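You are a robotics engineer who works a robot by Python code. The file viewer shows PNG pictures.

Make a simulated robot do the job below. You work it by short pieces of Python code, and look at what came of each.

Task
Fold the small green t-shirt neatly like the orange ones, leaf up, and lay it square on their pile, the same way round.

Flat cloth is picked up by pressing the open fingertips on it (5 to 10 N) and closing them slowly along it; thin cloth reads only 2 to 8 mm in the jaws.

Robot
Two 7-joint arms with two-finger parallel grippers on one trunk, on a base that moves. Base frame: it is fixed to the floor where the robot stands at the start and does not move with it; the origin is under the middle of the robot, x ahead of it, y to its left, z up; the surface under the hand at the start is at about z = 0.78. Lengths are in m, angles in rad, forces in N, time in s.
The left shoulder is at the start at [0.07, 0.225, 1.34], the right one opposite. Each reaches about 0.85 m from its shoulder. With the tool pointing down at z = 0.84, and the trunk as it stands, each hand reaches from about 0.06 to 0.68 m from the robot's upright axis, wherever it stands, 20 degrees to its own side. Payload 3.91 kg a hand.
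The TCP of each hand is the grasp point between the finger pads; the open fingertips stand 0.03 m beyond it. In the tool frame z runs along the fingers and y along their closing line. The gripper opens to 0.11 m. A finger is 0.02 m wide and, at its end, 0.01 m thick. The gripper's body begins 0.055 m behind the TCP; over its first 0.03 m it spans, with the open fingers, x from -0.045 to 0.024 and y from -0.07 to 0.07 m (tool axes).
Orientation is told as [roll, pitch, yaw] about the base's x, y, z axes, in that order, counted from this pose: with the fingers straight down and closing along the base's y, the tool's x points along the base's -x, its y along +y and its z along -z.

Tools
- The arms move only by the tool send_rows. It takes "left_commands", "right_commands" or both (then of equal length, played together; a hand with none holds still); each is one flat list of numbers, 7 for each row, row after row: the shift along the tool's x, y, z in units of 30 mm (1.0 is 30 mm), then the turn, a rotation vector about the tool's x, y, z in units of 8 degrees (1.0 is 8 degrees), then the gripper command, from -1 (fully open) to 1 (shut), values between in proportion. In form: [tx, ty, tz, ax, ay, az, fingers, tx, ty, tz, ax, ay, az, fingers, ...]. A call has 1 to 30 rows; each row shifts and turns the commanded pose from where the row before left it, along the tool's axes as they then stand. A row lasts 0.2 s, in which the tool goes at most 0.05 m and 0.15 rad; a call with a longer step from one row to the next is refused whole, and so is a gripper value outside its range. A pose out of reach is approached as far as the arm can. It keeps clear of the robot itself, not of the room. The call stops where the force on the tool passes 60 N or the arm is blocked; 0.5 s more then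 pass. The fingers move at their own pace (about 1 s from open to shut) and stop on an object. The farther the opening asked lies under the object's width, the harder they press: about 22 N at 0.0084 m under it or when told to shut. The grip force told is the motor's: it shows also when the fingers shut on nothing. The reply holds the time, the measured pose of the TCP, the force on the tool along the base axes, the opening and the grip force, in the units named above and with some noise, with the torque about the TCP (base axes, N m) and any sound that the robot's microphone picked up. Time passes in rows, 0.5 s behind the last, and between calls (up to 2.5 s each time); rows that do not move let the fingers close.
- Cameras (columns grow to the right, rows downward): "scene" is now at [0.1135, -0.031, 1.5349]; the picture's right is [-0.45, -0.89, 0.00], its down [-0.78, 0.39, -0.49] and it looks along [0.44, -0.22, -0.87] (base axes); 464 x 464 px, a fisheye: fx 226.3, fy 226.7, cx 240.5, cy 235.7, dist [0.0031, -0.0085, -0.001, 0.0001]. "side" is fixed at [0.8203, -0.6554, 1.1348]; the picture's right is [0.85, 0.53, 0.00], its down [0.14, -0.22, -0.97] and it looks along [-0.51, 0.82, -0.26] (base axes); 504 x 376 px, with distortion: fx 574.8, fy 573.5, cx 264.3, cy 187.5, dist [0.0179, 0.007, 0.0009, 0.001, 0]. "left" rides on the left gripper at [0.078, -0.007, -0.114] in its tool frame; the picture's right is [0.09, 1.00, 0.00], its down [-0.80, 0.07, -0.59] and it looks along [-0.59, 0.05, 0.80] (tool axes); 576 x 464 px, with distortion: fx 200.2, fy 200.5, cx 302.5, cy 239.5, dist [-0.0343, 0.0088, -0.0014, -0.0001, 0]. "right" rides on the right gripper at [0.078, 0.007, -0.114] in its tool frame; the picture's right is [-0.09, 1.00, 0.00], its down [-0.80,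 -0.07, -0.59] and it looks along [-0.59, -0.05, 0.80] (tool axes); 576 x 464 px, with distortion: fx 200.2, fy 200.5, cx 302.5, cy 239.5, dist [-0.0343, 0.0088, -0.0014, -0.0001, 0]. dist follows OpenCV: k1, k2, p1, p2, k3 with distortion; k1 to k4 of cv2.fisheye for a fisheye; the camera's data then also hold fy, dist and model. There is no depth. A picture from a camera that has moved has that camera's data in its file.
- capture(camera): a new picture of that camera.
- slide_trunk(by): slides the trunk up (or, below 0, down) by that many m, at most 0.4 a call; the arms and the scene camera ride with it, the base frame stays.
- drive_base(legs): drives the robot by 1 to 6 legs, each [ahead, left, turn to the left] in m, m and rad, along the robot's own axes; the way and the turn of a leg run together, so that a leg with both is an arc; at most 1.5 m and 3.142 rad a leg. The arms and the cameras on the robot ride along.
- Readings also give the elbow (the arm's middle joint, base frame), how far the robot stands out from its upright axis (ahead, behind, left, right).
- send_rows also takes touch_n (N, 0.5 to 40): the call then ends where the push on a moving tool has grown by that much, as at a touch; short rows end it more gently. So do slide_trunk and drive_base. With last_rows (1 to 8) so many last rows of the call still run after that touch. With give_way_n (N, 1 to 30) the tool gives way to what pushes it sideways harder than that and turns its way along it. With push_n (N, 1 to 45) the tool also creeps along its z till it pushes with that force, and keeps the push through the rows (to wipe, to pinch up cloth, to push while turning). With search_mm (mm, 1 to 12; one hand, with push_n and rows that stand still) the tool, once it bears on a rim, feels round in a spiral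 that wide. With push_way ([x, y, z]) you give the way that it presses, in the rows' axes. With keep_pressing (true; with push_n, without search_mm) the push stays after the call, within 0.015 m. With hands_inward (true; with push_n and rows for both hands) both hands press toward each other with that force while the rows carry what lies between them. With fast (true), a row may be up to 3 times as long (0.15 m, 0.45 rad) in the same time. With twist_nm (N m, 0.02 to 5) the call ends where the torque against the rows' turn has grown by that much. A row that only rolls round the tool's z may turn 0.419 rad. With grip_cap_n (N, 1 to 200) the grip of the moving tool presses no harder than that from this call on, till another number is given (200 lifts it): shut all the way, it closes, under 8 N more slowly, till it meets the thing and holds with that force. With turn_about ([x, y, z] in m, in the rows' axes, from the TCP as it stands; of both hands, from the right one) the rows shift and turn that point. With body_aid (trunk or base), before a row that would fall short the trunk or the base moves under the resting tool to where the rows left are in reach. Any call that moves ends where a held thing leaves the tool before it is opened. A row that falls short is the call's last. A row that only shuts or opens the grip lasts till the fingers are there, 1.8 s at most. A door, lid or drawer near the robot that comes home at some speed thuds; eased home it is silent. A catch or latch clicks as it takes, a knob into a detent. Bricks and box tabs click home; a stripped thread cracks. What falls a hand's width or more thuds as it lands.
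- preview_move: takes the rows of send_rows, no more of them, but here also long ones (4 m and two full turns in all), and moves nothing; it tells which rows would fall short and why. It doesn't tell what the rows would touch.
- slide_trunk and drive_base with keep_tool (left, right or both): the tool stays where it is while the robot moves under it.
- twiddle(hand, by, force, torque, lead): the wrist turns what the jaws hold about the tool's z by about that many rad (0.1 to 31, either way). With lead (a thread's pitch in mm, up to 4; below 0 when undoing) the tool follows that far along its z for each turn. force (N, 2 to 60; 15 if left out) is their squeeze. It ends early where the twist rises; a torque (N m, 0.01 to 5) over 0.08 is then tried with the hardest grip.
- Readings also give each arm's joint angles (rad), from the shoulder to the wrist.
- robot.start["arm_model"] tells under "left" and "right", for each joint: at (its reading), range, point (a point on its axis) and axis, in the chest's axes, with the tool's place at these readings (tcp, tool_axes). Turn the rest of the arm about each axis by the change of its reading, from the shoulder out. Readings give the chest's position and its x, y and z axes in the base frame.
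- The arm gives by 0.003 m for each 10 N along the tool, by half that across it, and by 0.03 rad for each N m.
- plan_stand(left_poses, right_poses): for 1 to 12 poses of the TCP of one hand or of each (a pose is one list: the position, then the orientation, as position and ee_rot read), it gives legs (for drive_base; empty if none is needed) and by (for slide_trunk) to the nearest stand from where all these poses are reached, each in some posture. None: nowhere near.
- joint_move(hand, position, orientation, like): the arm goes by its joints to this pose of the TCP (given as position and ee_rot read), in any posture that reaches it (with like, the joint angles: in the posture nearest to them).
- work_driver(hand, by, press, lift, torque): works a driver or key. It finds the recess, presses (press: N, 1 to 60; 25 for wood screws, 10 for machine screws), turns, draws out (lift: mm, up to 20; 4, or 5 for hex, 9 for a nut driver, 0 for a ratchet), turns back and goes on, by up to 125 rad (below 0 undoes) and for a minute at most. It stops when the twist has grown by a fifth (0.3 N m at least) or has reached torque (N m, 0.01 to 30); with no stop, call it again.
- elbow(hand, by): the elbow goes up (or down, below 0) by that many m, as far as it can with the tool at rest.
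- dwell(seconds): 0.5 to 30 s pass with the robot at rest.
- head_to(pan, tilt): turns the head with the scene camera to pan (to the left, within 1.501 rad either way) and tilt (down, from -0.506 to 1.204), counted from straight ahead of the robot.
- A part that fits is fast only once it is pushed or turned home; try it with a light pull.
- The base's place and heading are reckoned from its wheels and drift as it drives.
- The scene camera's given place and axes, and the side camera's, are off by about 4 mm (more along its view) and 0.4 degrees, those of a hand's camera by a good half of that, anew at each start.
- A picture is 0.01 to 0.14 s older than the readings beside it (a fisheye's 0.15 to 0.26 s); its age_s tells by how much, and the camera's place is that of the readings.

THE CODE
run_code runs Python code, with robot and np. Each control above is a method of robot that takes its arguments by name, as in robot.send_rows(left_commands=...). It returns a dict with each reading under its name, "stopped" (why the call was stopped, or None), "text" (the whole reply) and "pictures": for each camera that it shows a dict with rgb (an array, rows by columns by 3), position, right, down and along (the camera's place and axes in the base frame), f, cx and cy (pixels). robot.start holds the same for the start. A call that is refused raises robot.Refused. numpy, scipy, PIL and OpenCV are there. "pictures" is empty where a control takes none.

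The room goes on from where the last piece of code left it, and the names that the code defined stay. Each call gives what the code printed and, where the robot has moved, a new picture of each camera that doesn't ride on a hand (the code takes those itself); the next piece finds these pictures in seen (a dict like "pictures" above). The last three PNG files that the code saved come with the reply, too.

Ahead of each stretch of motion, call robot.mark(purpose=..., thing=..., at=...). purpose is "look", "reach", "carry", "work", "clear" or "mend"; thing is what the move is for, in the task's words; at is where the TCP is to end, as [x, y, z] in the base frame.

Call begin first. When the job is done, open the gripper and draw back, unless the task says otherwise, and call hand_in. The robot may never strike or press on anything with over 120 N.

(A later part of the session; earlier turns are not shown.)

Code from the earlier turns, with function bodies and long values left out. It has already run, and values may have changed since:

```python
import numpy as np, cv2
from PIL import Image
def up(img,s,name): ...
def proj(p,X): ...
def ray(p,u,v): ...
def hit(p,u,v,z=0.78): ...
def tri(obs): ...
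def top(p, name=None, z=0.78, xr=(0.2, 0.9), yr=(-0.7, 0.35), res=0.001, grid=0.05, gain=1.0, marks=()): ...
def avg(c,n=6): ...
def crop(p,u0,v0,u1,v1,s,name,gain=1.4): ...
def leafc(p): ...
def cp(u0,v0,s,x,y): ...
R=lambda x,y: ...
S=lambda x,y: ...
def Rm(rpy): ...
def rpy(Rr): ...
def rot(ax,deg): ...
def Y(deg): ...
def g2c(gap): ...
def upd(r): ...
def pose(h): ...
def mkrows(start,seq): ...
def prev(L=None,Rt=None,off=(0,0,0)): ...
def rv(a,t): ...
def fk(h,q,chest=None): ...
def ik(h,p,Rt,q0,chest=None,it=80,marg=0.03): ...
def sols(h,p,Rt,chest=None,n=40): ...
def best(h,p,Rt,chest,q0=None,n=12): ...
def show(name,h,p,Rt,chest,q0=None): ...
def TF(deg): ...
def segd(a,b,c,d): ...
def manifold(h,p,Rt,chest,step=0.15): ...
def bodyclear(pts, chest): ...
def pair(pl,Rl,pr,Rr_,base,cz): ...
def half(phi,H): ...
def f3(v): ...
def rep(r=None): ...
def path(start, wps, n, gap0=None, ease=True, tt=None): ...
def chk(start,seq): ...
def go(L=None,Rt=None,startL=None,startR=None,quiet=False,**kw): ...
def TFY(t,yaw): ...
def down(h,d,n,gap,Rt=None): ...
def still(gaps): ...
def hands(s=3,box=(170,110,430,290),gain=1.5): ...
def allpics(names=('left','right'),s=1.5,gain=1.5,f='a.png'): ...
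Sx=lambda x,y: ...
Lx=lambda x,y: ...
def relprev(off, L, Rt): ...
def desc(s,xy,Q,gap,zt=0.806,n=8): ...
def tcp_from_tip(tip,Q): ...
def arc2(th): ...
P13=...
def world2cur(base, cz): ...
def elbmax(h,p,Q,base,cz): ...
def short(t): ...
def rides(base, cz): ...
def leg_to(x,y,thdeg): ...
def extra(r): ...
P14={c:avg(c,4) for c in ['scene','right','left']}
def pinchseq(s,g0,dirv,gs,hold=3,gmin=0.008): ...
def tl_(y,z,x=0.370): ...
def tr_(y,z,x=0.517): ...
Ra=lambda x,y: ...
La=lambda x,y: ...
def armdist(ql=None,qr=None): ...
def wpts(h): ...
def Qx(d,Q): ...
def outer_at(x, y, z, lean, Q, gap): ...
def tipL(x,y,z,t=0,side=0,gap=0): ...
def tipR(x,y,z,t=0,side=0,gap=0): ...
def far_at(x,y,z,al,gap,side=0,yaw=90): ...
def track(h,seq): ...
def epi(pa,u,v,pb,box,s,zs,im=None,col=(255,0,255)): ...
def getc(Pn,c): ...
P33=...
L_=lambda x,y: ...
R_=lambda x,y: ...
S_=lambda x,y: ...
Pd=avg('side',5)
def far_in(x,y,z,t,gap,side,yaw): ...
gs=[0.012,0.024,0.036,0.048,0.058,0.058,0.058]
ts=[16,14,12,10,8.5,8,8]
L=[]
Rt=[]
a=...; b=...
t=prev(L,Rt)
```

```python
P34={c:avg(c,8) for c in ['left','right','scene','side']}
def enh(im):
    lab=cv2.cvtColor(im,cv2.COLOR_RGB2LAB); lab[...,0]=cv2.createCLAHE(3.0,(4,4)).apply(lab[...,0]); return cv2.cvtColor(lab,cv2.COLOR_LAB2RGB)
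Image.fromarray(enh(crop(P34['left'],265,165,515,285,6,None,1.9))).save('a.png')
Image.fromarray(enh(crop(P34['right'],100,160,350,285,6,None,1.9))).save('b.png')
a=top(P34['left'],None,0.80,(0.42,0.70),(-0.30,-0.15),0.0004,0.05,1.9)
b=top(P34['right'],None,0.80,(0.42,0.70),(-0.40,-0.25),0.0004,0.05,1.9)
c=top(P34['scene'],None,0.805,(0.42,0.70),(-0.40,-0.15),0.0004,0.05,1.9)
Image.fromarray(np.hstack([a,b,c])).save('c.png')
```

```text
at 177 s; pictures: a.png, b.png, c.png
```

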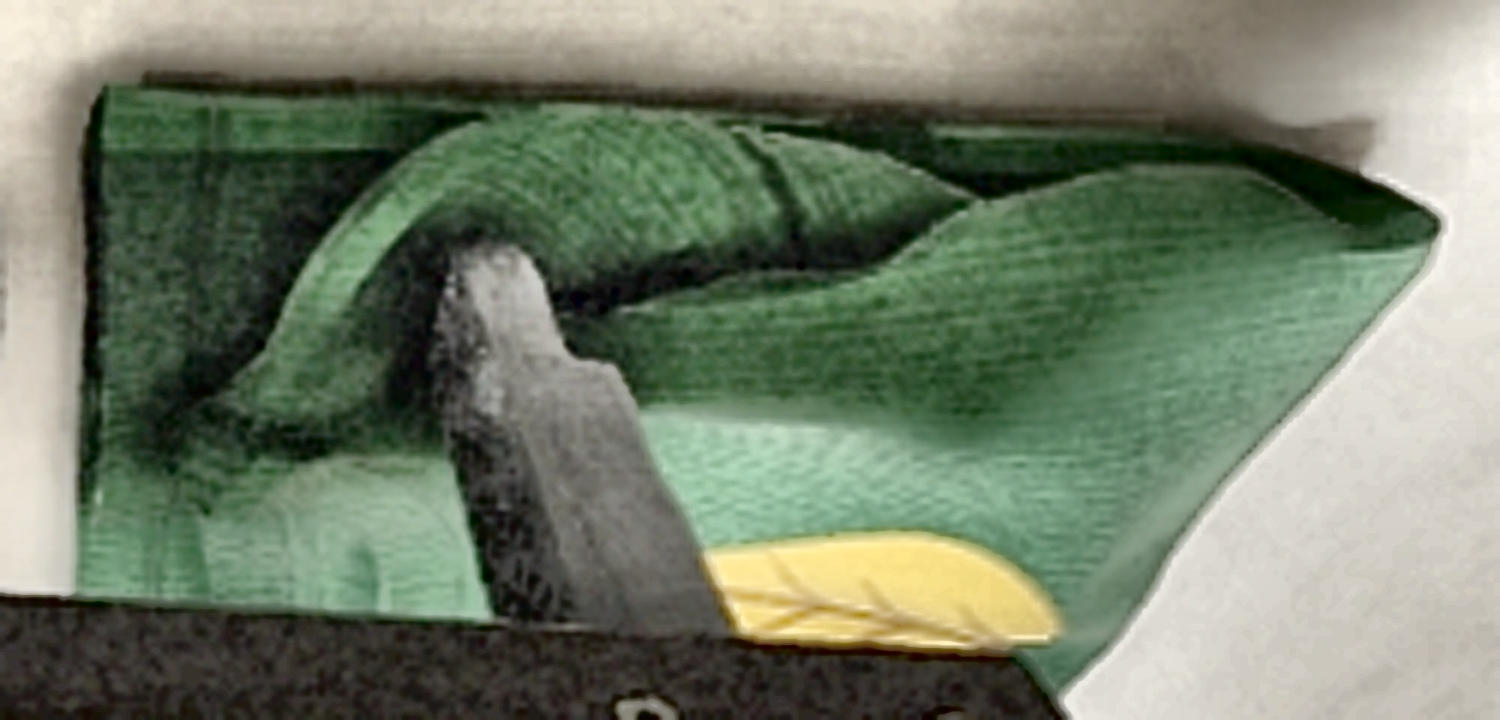

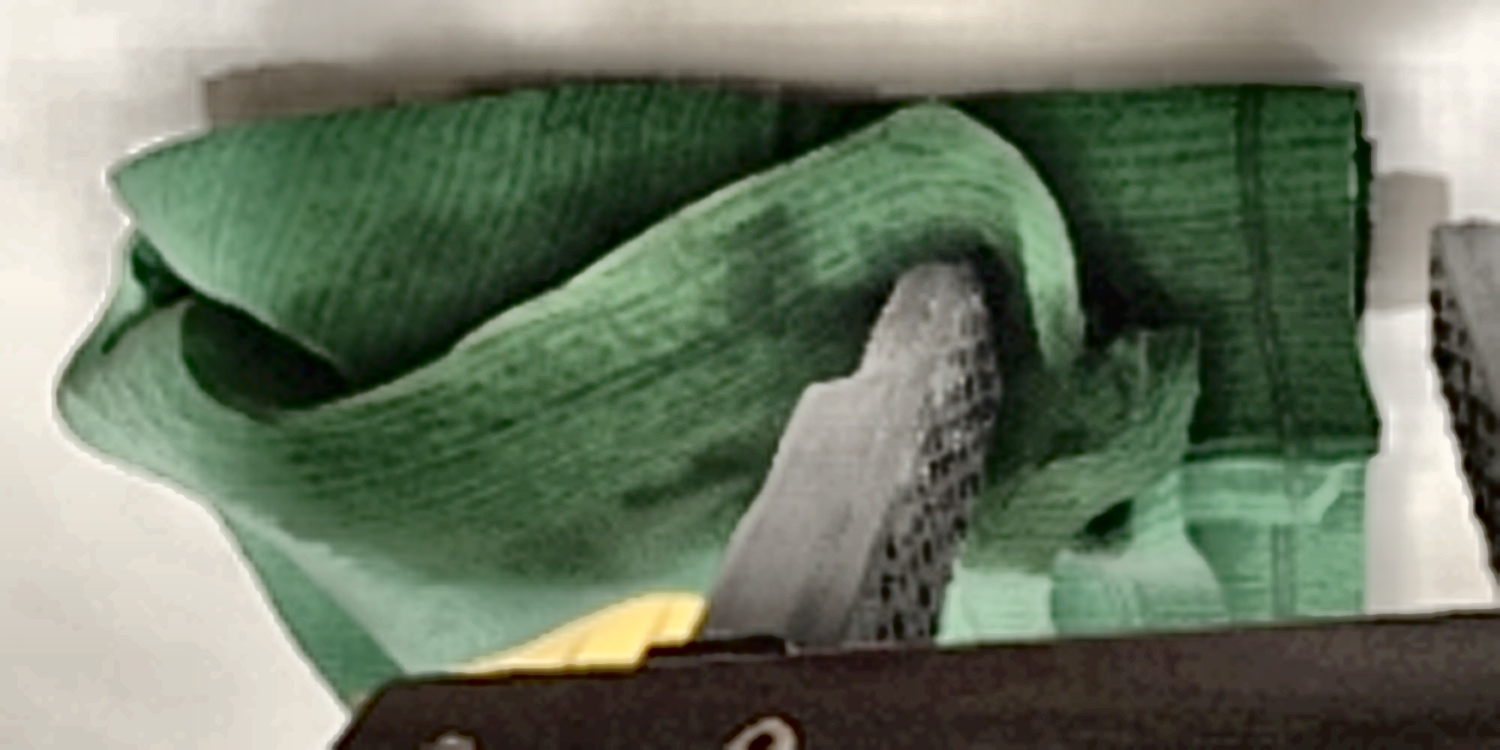

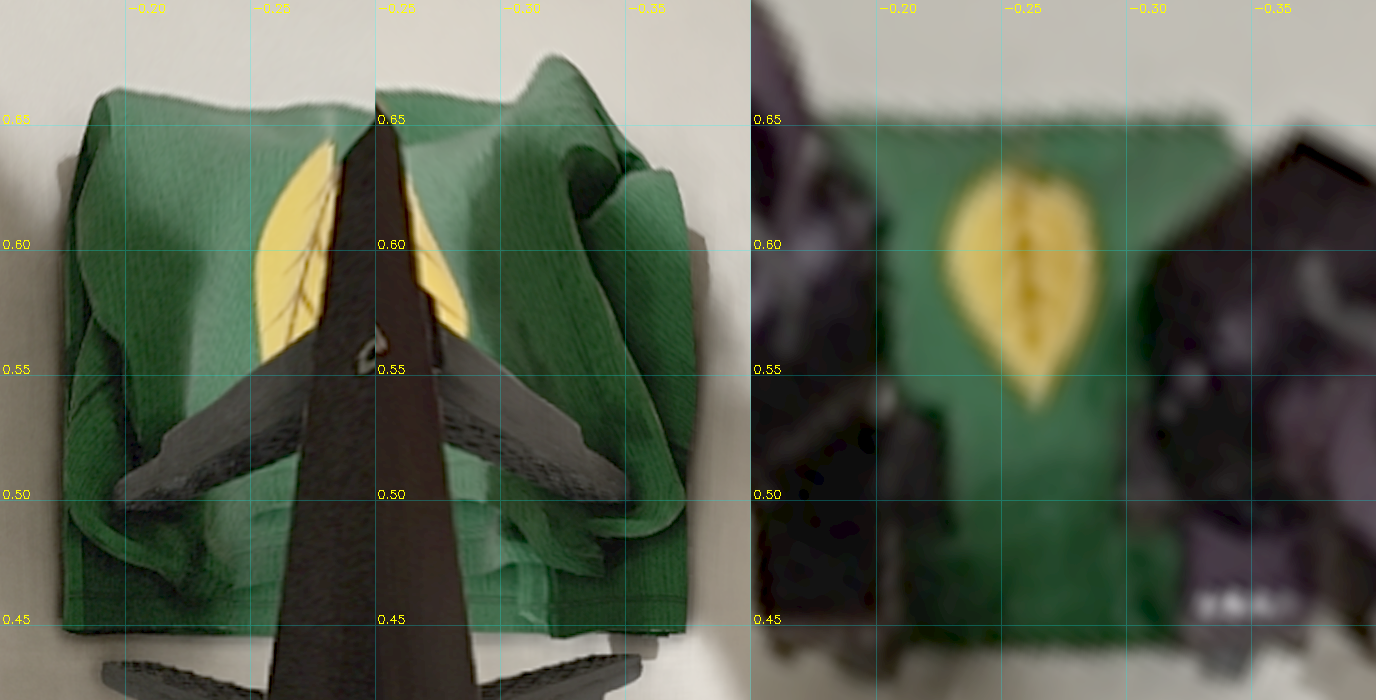

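```python
for dx in (0.08,0.12,0.15,0.17):
    L=path(pose('left'),[far_in(0.495-dx,-0.203,0.795,4,0.058,-1,-90)],12); Rt=path(pose('right'),[far_in(0.495-dx,-0.345,0.795,4,0.058,1,90)],12)
    print(dx,short(prev(L,Rt)))
for x in (0.66,0.68,0.70,0.72):
  for t_ in (0,-10):
    L=path(pose('left'),[tipL(0.55,-0.195,0.96,10,-4),tipL(x,-0.195,0.795,t_,-4)],20); Rt=path(pose('right'),[tipR(0.55,-0.355,0.96,10,4),tipR(x,-0.355,0.795,t_,4)],20)
    print(x,t_,short(prev(L,Rt)))
Image.fromarray(np.hstack([P34['left']['rgb'],P34['right']['rgb']])).save('a.png')
Image.fromarray(np.hstack([P14['left']['rgb'],P13['left']['rgb'] if 'left' in P13 else P14['right']['rgb']])).save('b.png')
```

```text
0.08 every row is in reach
0.12 every row is in reach
0.15 every row is in reach
0.17 every row is in reach
0.66 0 left : row 17, 18, 19, 20 (row 17: joint 3 at its end (1 is at the shoulder); short by 0.009 m and 0.0 rad || right : row 18, 19, 20 (row 18: the arm is stretched; short by 0.018 m and 0.017 rad
0.66 -10 left : row 16, 17, 18, 19, 20 (row 16: joint 3 at its end (1 is at the shoulder); short by 0.018 m and 0.017 rad || right : row 17, 18, 19, 20 (row 17: the arm is stretched; short by 0.02 m and 0.017 rad
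0.68 0 left : row 17, 18, 19, 20 (row 17: joint 3 at its end (1 is at the shoulder); short by 0.025 m and 0.017 rad || right : row 18, 19, 20 (row 18: the arm is stretched; short by 0.033 m and 0.017 rad
0.68 -10 left : row 15, 16, 17, 18, 19, 20 (row 15: joint 3 at its end (1 is at the shoulder); short by 0.004 m and 0.0 rad; no clear posture reaches the last pose from here; it does with the base 0.1 m ahead and 0.0 to the left and the trunk moved by -0.15 || right : row 16, 17, 18, 19, 20 (row 16: the arm is stretched; short by 0.004 m and 0.0 rad; no clear posture reaches the last pose from here; it does with the base 0.1 m ahead and 0.0 to the left and the trunk moved by -0.15
0.7 0 left : row 16, 17, 18, 19, 20 (row 16: joint 3 at its end (1 is at the shoulder); short by 0.009 m and 0.0 rad || right : row 17, 18, 19, 20 (row 17: joint 4 at its end (1 is at the shoulder); short by 0.017 m and 0.017 rad
0.7 -10 left : row 15, 16, 17, 18, 19, 20 (row 15: joint 3 at its end (1 is at the shoulder); short by 0.014 m and 0.017 rad; no clear posture reaches the last pose from here; it does with the base 0.1 m ahead and 0.0 to the left and the trunk moved by -0.3 || right : row 16, 17, 18, 19, 20 (row 16: the arm is stretched; short by 0.016 m and 0.017 rad; no clear posture reaches the last pose from here; it does with the base 0.1 m ahead and 0.0 to the left and the trunk moved by -0.3
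0.72 0 left : row 16, 17, 18, 19, 20 (row 16: joint 3 at its end (1 is at the shoulder); short by 0.023 m and 0.017 rad; no clear posture reaches the last pose from here; it does with the base 0.1 m ahead and 0.0 to the left and the trunk moved by -0.15 || right : row 17, 18, 19, 20 (row 17: the arm is stretched; short by 0.032 m and 0.017 rad; no clear posture reaches the last pose from here; it does with the base 0.1 m ahead and 0.0 to the left and the trunk moved by -0.15
0.72 -10 left : row 15, 16, 17, 18, 19, 20 (row 15: joint 3 at its end (1 is at the shoulder); short by 0.024 m and 0.035 rad; no clear posture reaches the last pose from here; it does with the base 0.2 m ahead and 0.0 to the left and the trunk moved by -0.15 || right : row 16, 17, 18, 19, 20 (row 16: the arm is stretched; short by 0.027 m and 0.035 rad; no clear posture reaches the last pose from here; it does with the base 0.2 m ahead and 0.0 to the left and the trunk moved by -0.15
at 177 s; pictures: scene, side, a.png, b.png
```

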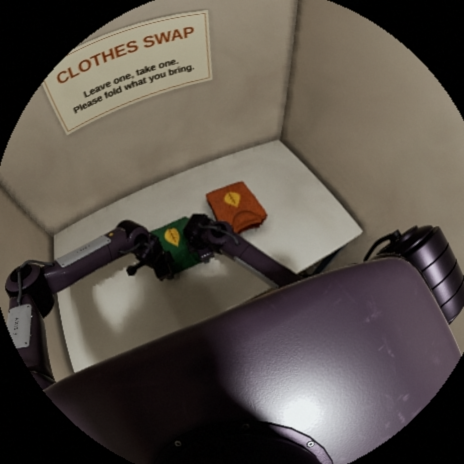

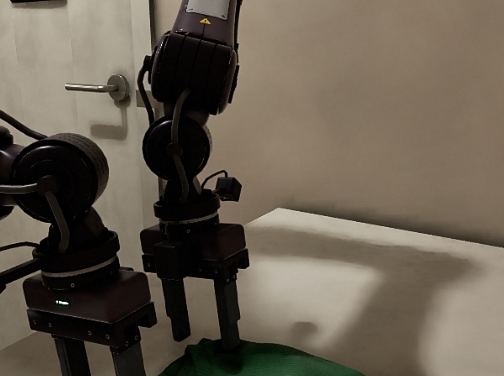

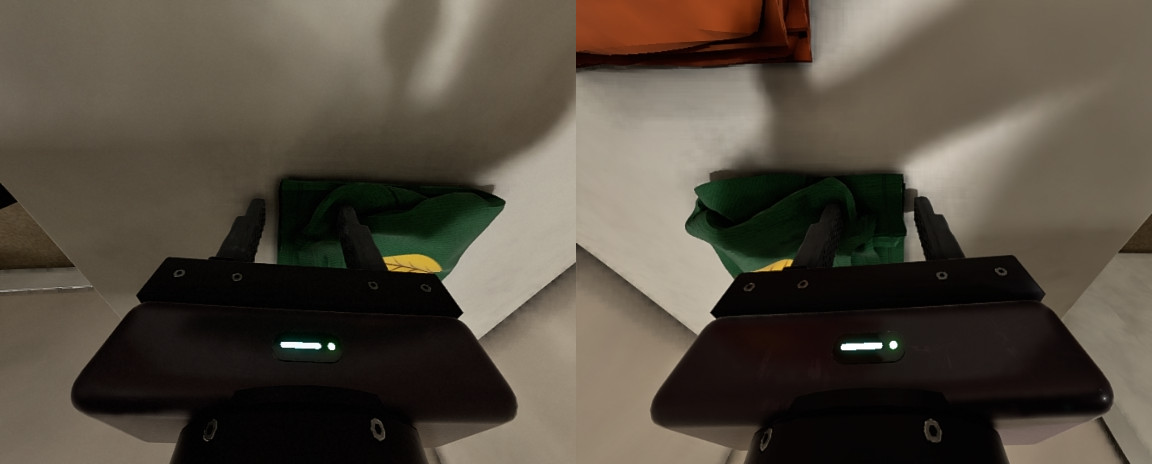

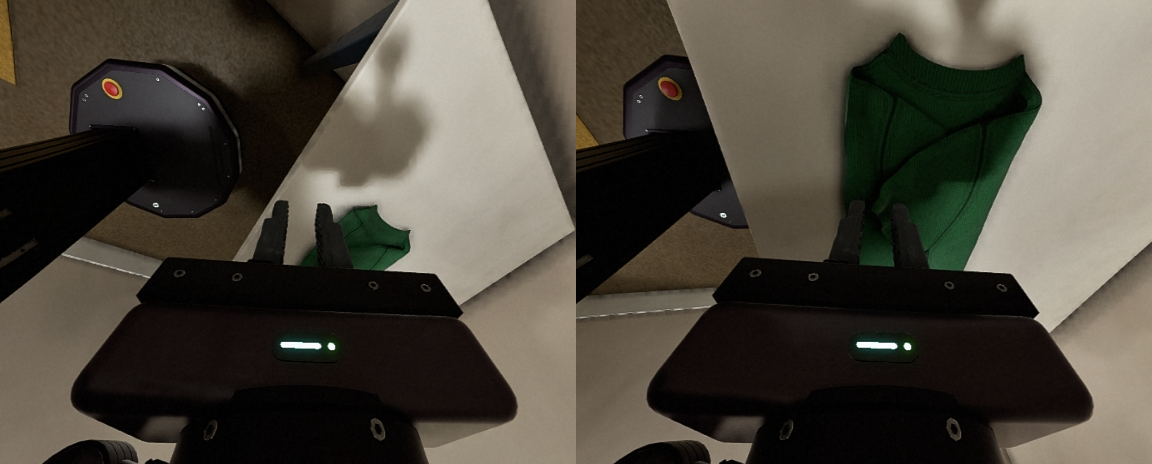

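```python
gs=[0.058,0.050,0.042,0.034,0.026,0.018,0.010,0,0,0,0]
zF=[0.8030,0.8020,0.8010,0.8000,0.7990,0.7980,0.7975,0.7970,0.7970,0.7970,0.7970]
ts=[8,8,9,10.5,12,13,14,14,14,14,14]
L=[];Rt=[]
for i,(g,t_,z) in enumerate(zip(gs,ts,zF)):
    gl=max(0.004,([0.058]+gs)[i]*0.5+g*0.5)
    a=far_in(0.495,-0.203,z,t_,gl,-1,-90); L.append((a[0],a[1],g))
    b=far_in(0.495,-0.344,z,t_,gl,1,90); Rt.append((b[0],b[1],g))
    print(round(gl,3),round(z-(gl+0.01)*np.sin(np.radians(t_)),4),end=' | ')
t=prev(L,Rt); print(short(t))
if 'every row' in t and 'short' not in t:
    robot.mark(purpose='mend',thing='green t-shirt',at=[float(v) for v in Rt[-1][0]])
    r=go(L,Rt)
    P35={c:avg(c,4) for c in ['left','right']}
    Image.fromarray(np.vstack([enh(crop(P35['left'],220,150,480,280,5,None,1.8)),enh(crop(P35['right'],120,150,380,280,5,None,1.8))])).save('a.png')
```

```text
0.058 0.7935 | 0.054 0.7931 | 0.046 0.7922 | 0.038 0.7913 | 0.03 0.7907 | 0.022 0.7908 | 0.014 0.7917 | 0.005 0.7934 | 0.004 0.7936 | 0.004 0.7936 | 0.004 0.7936 | every row is in reach
>> left joints allow a turn about the tool's z of: [4.363, -4.712] | right joints allow a turn about the tool's z of: [1.396, -4.363] | stops so far: 1
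left [ 0.4858 -0.2028  0.8254] [ 13.8  -1.4 -89.8] F [ 1.2 -0.2  0.6] gap 0.0034 20.9 q [ 1.19  0.33 -1.95  1.29 -0.83 -0.4   0.94] elb [0.323, 0.027, 1.236]
right [ 0.4859 -0.3439  0.826 ] [-14.2  -1.   90.1] F [-0.7 -0.7 -1.1] gap 0.0034 21.8 q [ 0.18  0.08 -0.5   1.37 -0.2  -1.25 -0.89] elb [0.123, -0.514, 1.059]
t 179.4 base [-0.017, -0.2757, -0.01] chest [-0.0138, -0.2721, 1.3527] out [0.54, 0.26, 0.38, 0.31]
at 180 s; pictures: scene, side, a.png
```

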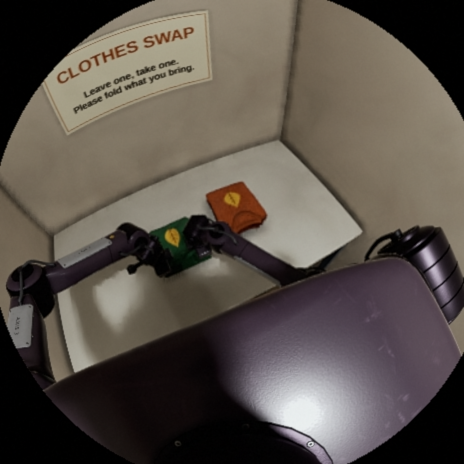

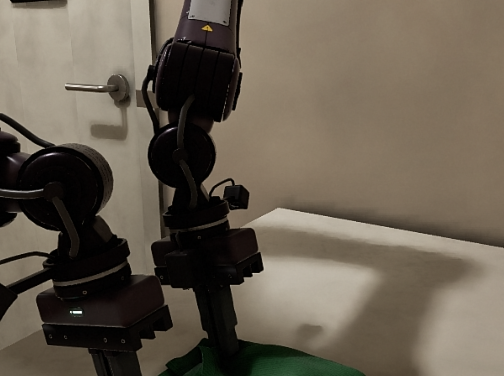

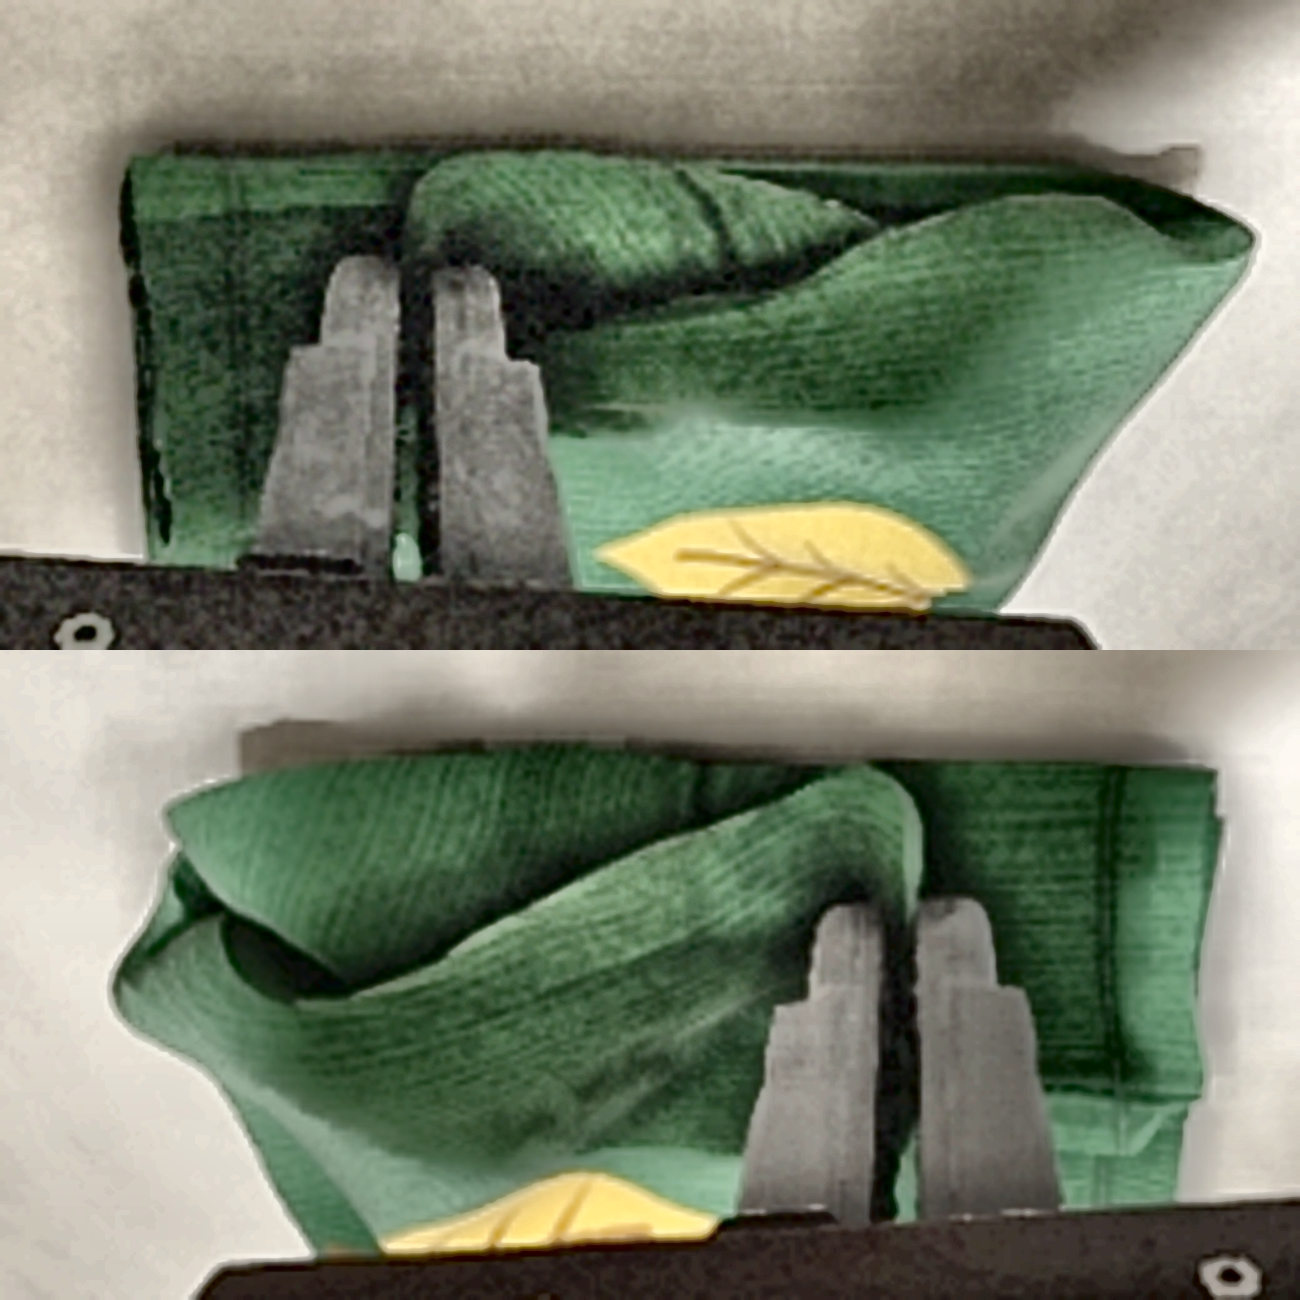

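```python
L=path(pose('left'),[tipL(0.492,-0.203,0.7880,11,-1)],3,ease=False); Rt=path(pose('right'),[tipR(0.492,-0.344,0.7880,11,1)],3,ease=False)
L+=path(L[-1][:2],[tipL(0.430,-0.203,0.7868,7,-1),tipL(0.363,-0.203,0.7865,4,-1)],11); Rt+=path(Rt[-1][:2],[tipR(0.430,-0.344,0.7868,7,1),tipR(0.363,-0.344,0.7865,4,1)],11)
t=prev(L,Rt); print(short(t))
for h,s in (('left',L),('right',Rt)):
    q,e=track(h,s)[-1]; print(h,q.round(2),fk(h,q)[2][3].round(3))
if 'every row' in t and 'short' not in t:
    robot.mark(purpose='mend',thing='green t-shirt',at=[float(v) for v in Rt[-1][0]])
    r=go(L,Rt); print(armdist())
    P36={c:avg(c,4) for c in ['left','right']}
    Image.fromarray(np.vstack([enh(crop(P36['left'],220,150,500,280,4,None,1.8)),enh(crop(P36['right'],100,150,380,280,4,None,1.8))])).save('a.png')
```

```text
every row is in reach
left [ 1.13  0.41 -1.95  1.57 -0.96 -0.46  1.12] [0.306 0.056 1.223]
right [-0.11  0.11 -0.46  1.65 -0.25 -1.43 -0.86] [ 0.039 -0.52   1.052]
>> left joints allow a turn about the tool's z of: [4.538, -5.061] | right joints allow a turn about the tool's z of: [2.443, -4.538] | stops so far: 1
left [ 0.3619 -0.2025  0.8185] [  4.3  -1.1 -90. ] F [ 2.4 -0.4  2.7] gap 0.0034 21.7 q [ 1.12  0.42 -1.94  1.58 -0.95 -0.47  1.11] elb [0.308, 0.054, 1.222]
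right [ 0.3622 -0.3437  0.8196] [-4.5 -1.3 89.6] F [ 2.3 -1.3  4.7] gap 0.0034 21.9 q [-0.11  0.12 -0.47  1.65 -0.26 -1.42 -0.84] elb [0.036, -0.523, 1.052]
t 182.6 base [-0.0169, -0.2757, -0.01] chest [-0.015, -0.2719, 1.3532] out [0.45, 0.26, 0.4, 0.32]
0.141
at 183 s; pictures: scene, side, a.png
```

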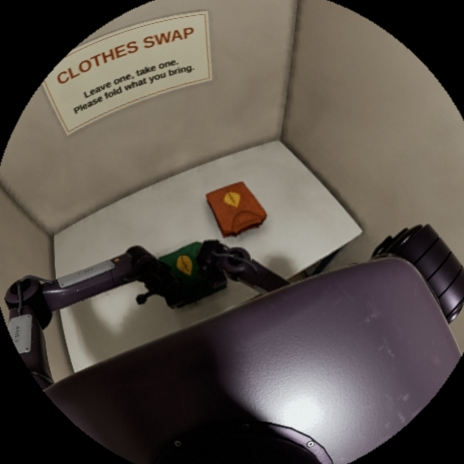

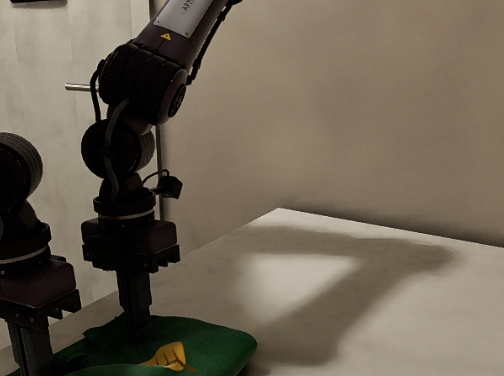

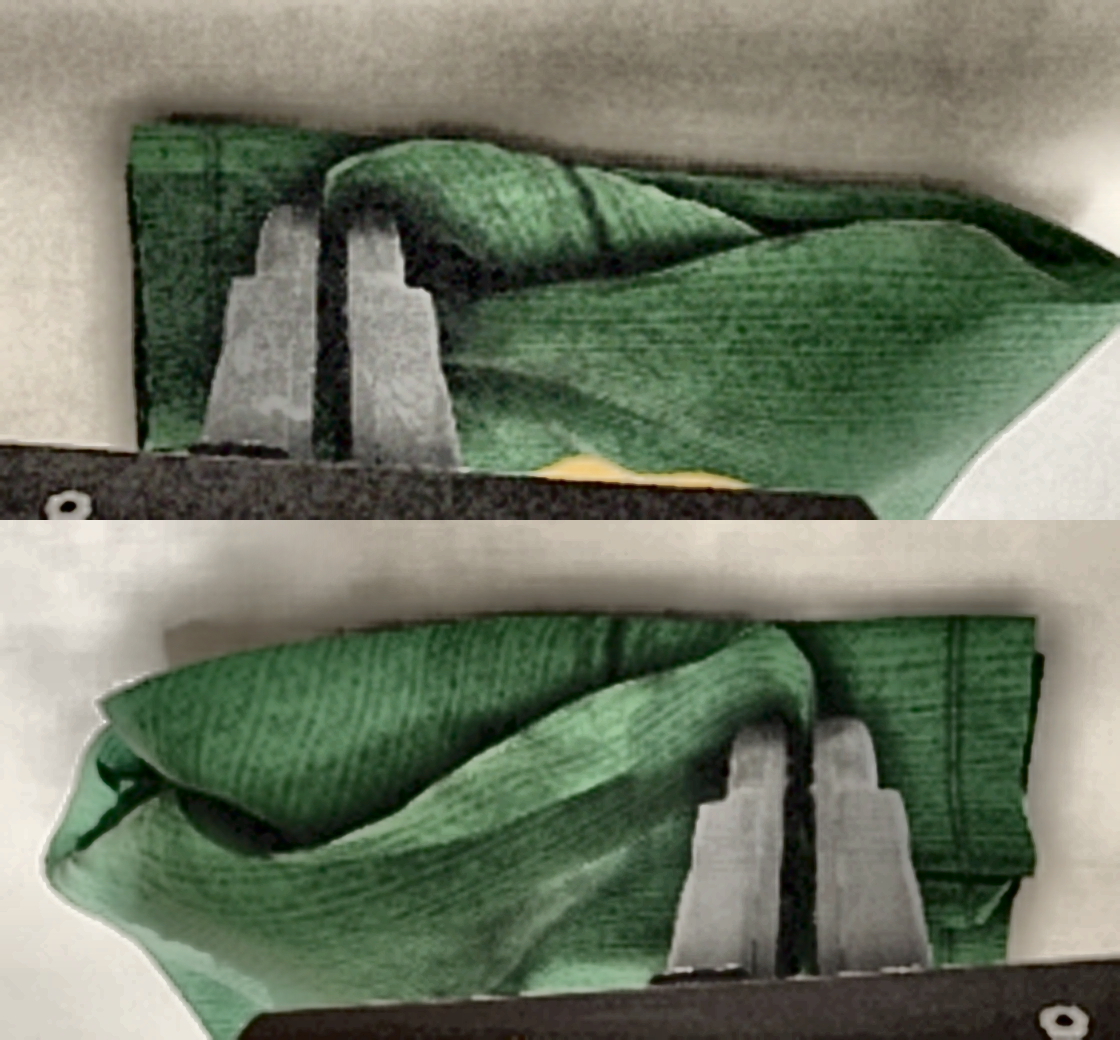

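```python
L=path(pose('left'),[tipL(0.380,-0.201,0.835,6,-2),tipL(0.450,-0.196,0.945,6,-3)],11); Rt=path(pose('right'),[tipR(0.380,-0.346,0.836,6,2),tipR(0.450,-0.351,0.946,6,3)],11)
t=prev(L,Rt); print(short(t))
for h,s in (('left',L),('right',Rt)):
    q,e=track(h,s)[-1]; print(h,q.round(2),fk(h,q)[2][3].round(3))
if 'every row' in t and 'short' not in t:
    robot.mark(purpose='mend',thing='green t-shirt',at=[0.557,-0.352,0.976])
    r=go(L,Rt)
    if not r['stopped']:
        r=robot.drive_base(legs=[leg_to(0.093,-0.2757,0)]); rep(r); extra(r)
    P37={c:avg(c,4) for c in ['left','right','scene','side']}
    Image.fromarray(np.vstack([enh(crop(P37['left'],140,100,420,280,4,None,1.6)),enh(crop(P37['right'],180,100,460,280,4,None,1.6))])).save('a.png')
    crop(P37['side'],60,200,380,376,4,'b.png',1.8)
```

```text
every row is in reach
left [ 1.41  0.51 -1.75  1.69 -1.25 -0.24  1.17] [0.32  0.083 1.306]
right [ 0.09 -0.13 -0.23  1.8  -0.33 -1.82 -1.03] [ 0.1   -0.451  1.058]
>> left joints allow a turn about the tool's z of: [4.538, -1.92] | right joints allow a turn about the tool's z of: [0.524, -0.349] | stops so far: 1
left [ 0.4473 -0.1952  0.9724] [  5.5  -2.6 -90.1] F [ 0.3  0.2 -1.3] gap 0.0034 21.1 q [ 1.42  0.5  -1.76  1.69 -1.24 -0.24  1.18] elb [0.326, 0.077, 1.306]
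right [ 0.4474 -0.3522  0.9721] [-5.2 -2.9 90.1] F [-0.7 -1.5 -2.2] gap 0.0034 21.8 q [ 0.09 -0.14 -0.23  1.79 -0.33 -1.82 -1.03] elb [0.098, -0.453, 1.057]
t 185.8 base [-0.0169, -0.2757, -0.01] chest [-0.0138, -0.2718, 1.3527] out [0.52, 0.26, 0.42, 0.29]
left [ 0.5563 -0.1907  0.9722] [  5.7  -2.8 -89.7] F [ 0.6 -0.9  0.5] gap 0.0034 21.3 q [ 1.42  0.51 -1.76  1.7  -1.24 -0.24  1.18] elb [0.433, 0.082, 1.306]
right [ 0.5582 -0.3479  0.9723] [-5.2 -2.9 90.6] F [-0.1 -0.9 -1.9] gap 0.0034 22.4 q [ 0.1  -0.09 -0.3   1.8  -0.13 -1.82 -1.15] elb [0.211, -0.465, 1.055]
t 188.4 base [0.0924, -0.2703, -0.006] chest [0.0964, -0.2712, 1.3521] out [0.52, 0.26, 0.42, 0.28]
>> ['stops so far: 1']
at 189 s; pictures: scene, side, a.png, b.png
```

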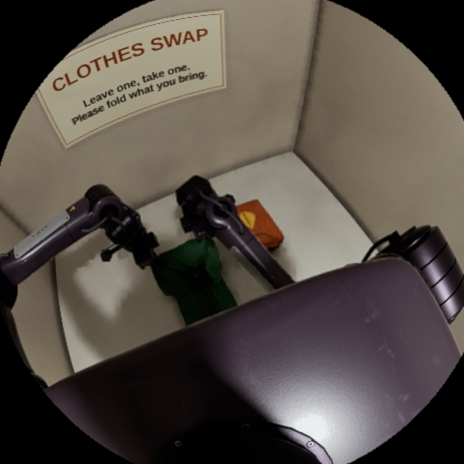

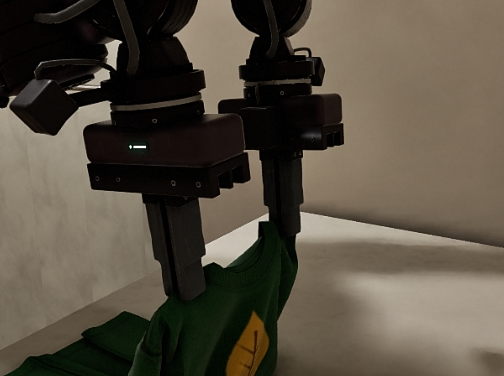

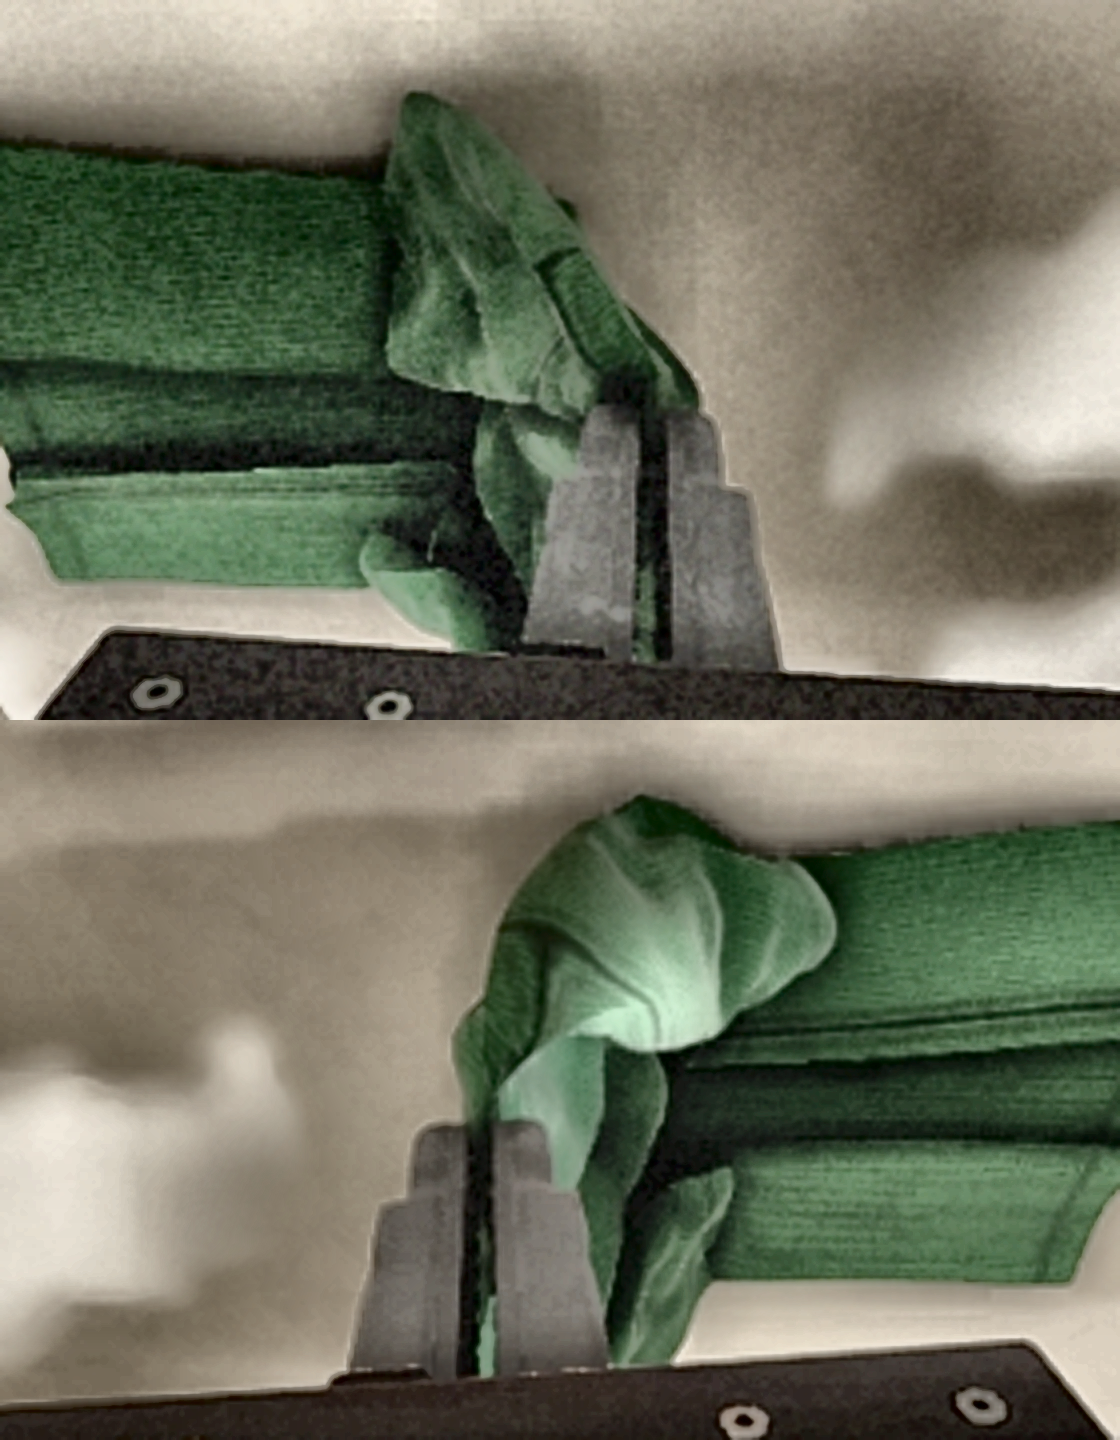

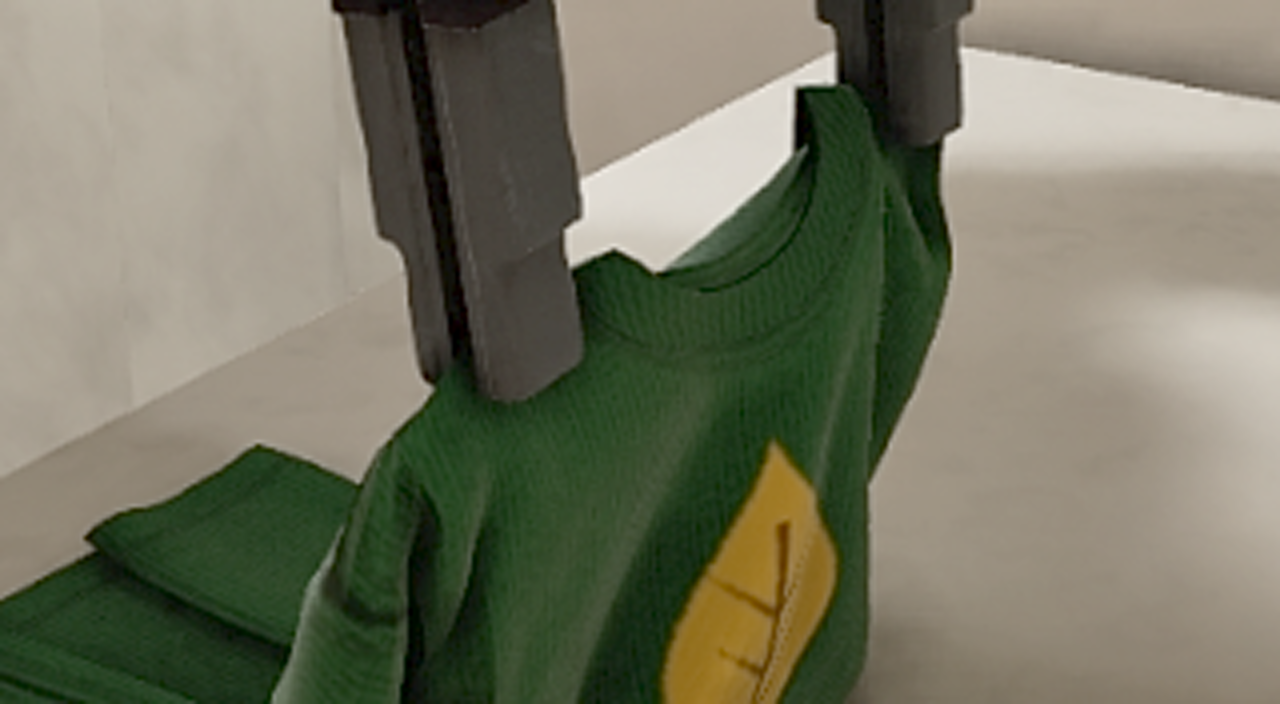

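```python
P37={c:avg(c,4) for c in ['left','right','scene','side']}
Image.fromarray(np.vstack([enh(crop(P37['left'],100,90,380,270,4,None,1.6)),enh(crop(P37['right'],220,90,500,270,4,None,1.6))])).save('a.png')
crop(P37['scene'],130,220,260,340,8,'b.png',1.9)
a=top(P37['left'],None,0.785,(0.28,0.66),(-0.42,-0.10),0.0006,0.05,1.7)
b=top(P37['right'],None,0.785,(0.28,0.66),(-0.44,-0.12),0.0006,0.05,1.7)
Image.fromarray(np.hstack([a,b])).save('c.png')
```

```text
at 189 s; pictures: a.png, b.png, c.png
```

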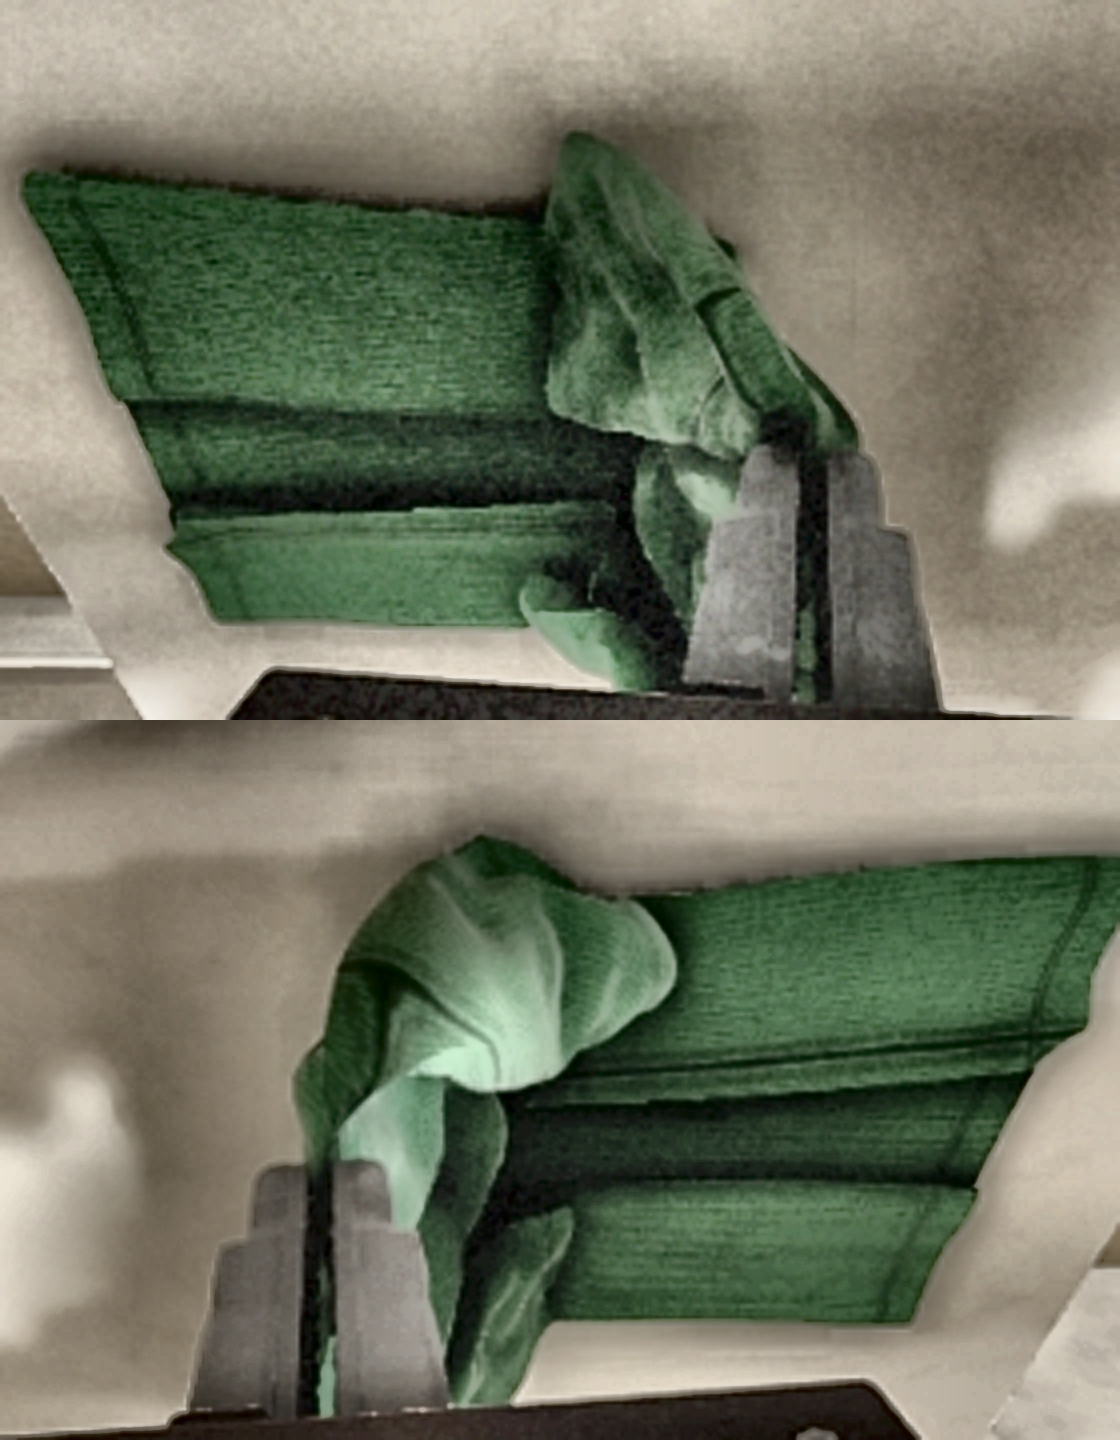

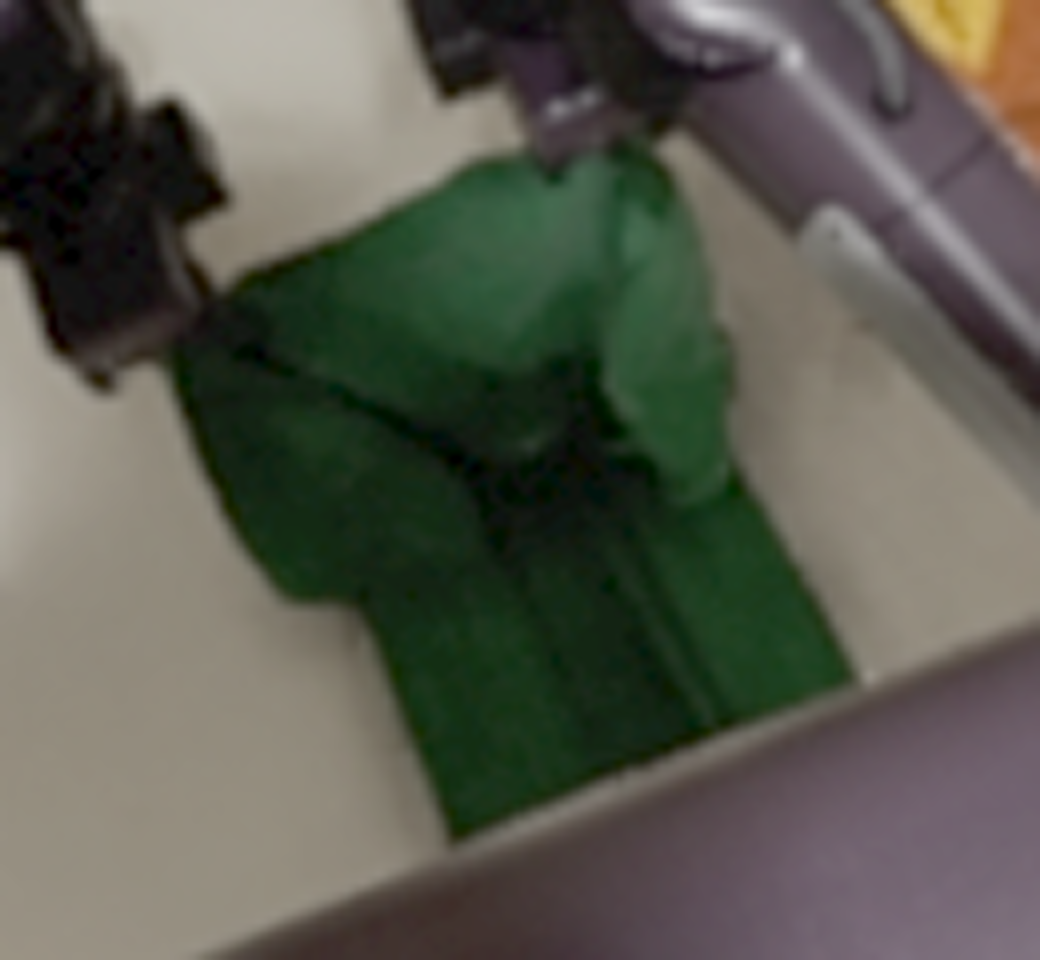

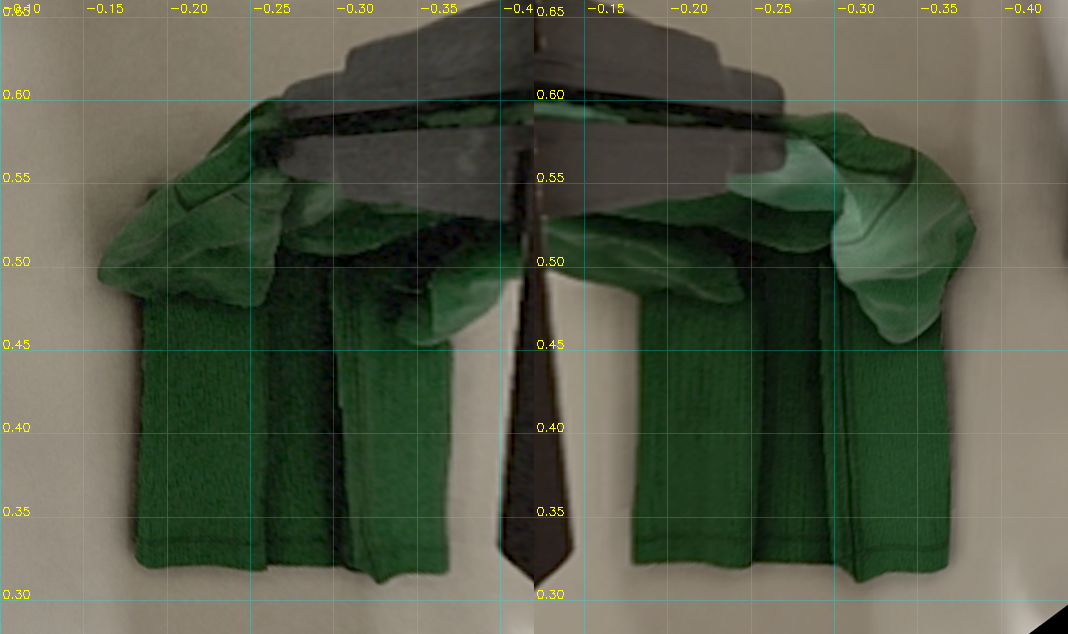

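```python
L=path(pose('left'),[tipL(0.63,-0.191,0.905,2,-3),tipL(0.70,-0.191,0.836,-1,-2),tipL(0.738,-0.191,0.7915,-2,-2)],14); Rt=path(pose('right'),[tipR(0.63,-0.350,0.905,2,3),tipR(0.70,-0.350,0.836,-1,2),tipR(0.738,-0.350,0.7915,-2,2)],14)
t=prev(L,Rt); print(short(t))
for h,s in (('left',L),('right',Rt)):
    tr=track(h,s); print(h,tr[4][0].round(2),tr[-1][0].round(2),tr[-1][1])
if 'every row' in t and 'short' not in t:
    robot.mark(purpose='mend',thing='green t-shirt',at=[float(v) for v in Rt[-1][0]])
    r=go(L,Rt)
    P38={c:avg(c,4) for c in ['left','right','scene','side']}
    Image.fromarray(np.vstack([enh(crop(P38['left'],0,80,360,280,4,None,1.6)),enh(crop(P38['right'],216,80,576,280,4,None,1.6))])).save('a.png')
    top(P38['scene'],'b.png',0.785,(0.28,0.82),(-0.52,-0.05),0.0006,0.05,1.7)
```

```text
left : row 11, 12, 13, 14 (row 11: joint 3 at its end (1 is at the shoulder); short by 0.008 m and 0.0 rad || right : row 12, 13, 14 (row 12: the arm is stretched; short by 0.007 m and 0.0 rad
left [ 1.39  0.35 -1.8   1.26 -1.18 -0.08  0.93] [ 1.16 -0.21 -2.54  0.17 -0.76  0.77  0.97] 0.05334075740503437
right [ 0.32 -0.14 -0.21  1.42 -0.13 -1.72 -1.21] [ 1.   -0.21 -0.08  0.06  0.   -1.1  -1.36] 0.03073437513883216
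at 189 s; pictures: scene, side
```

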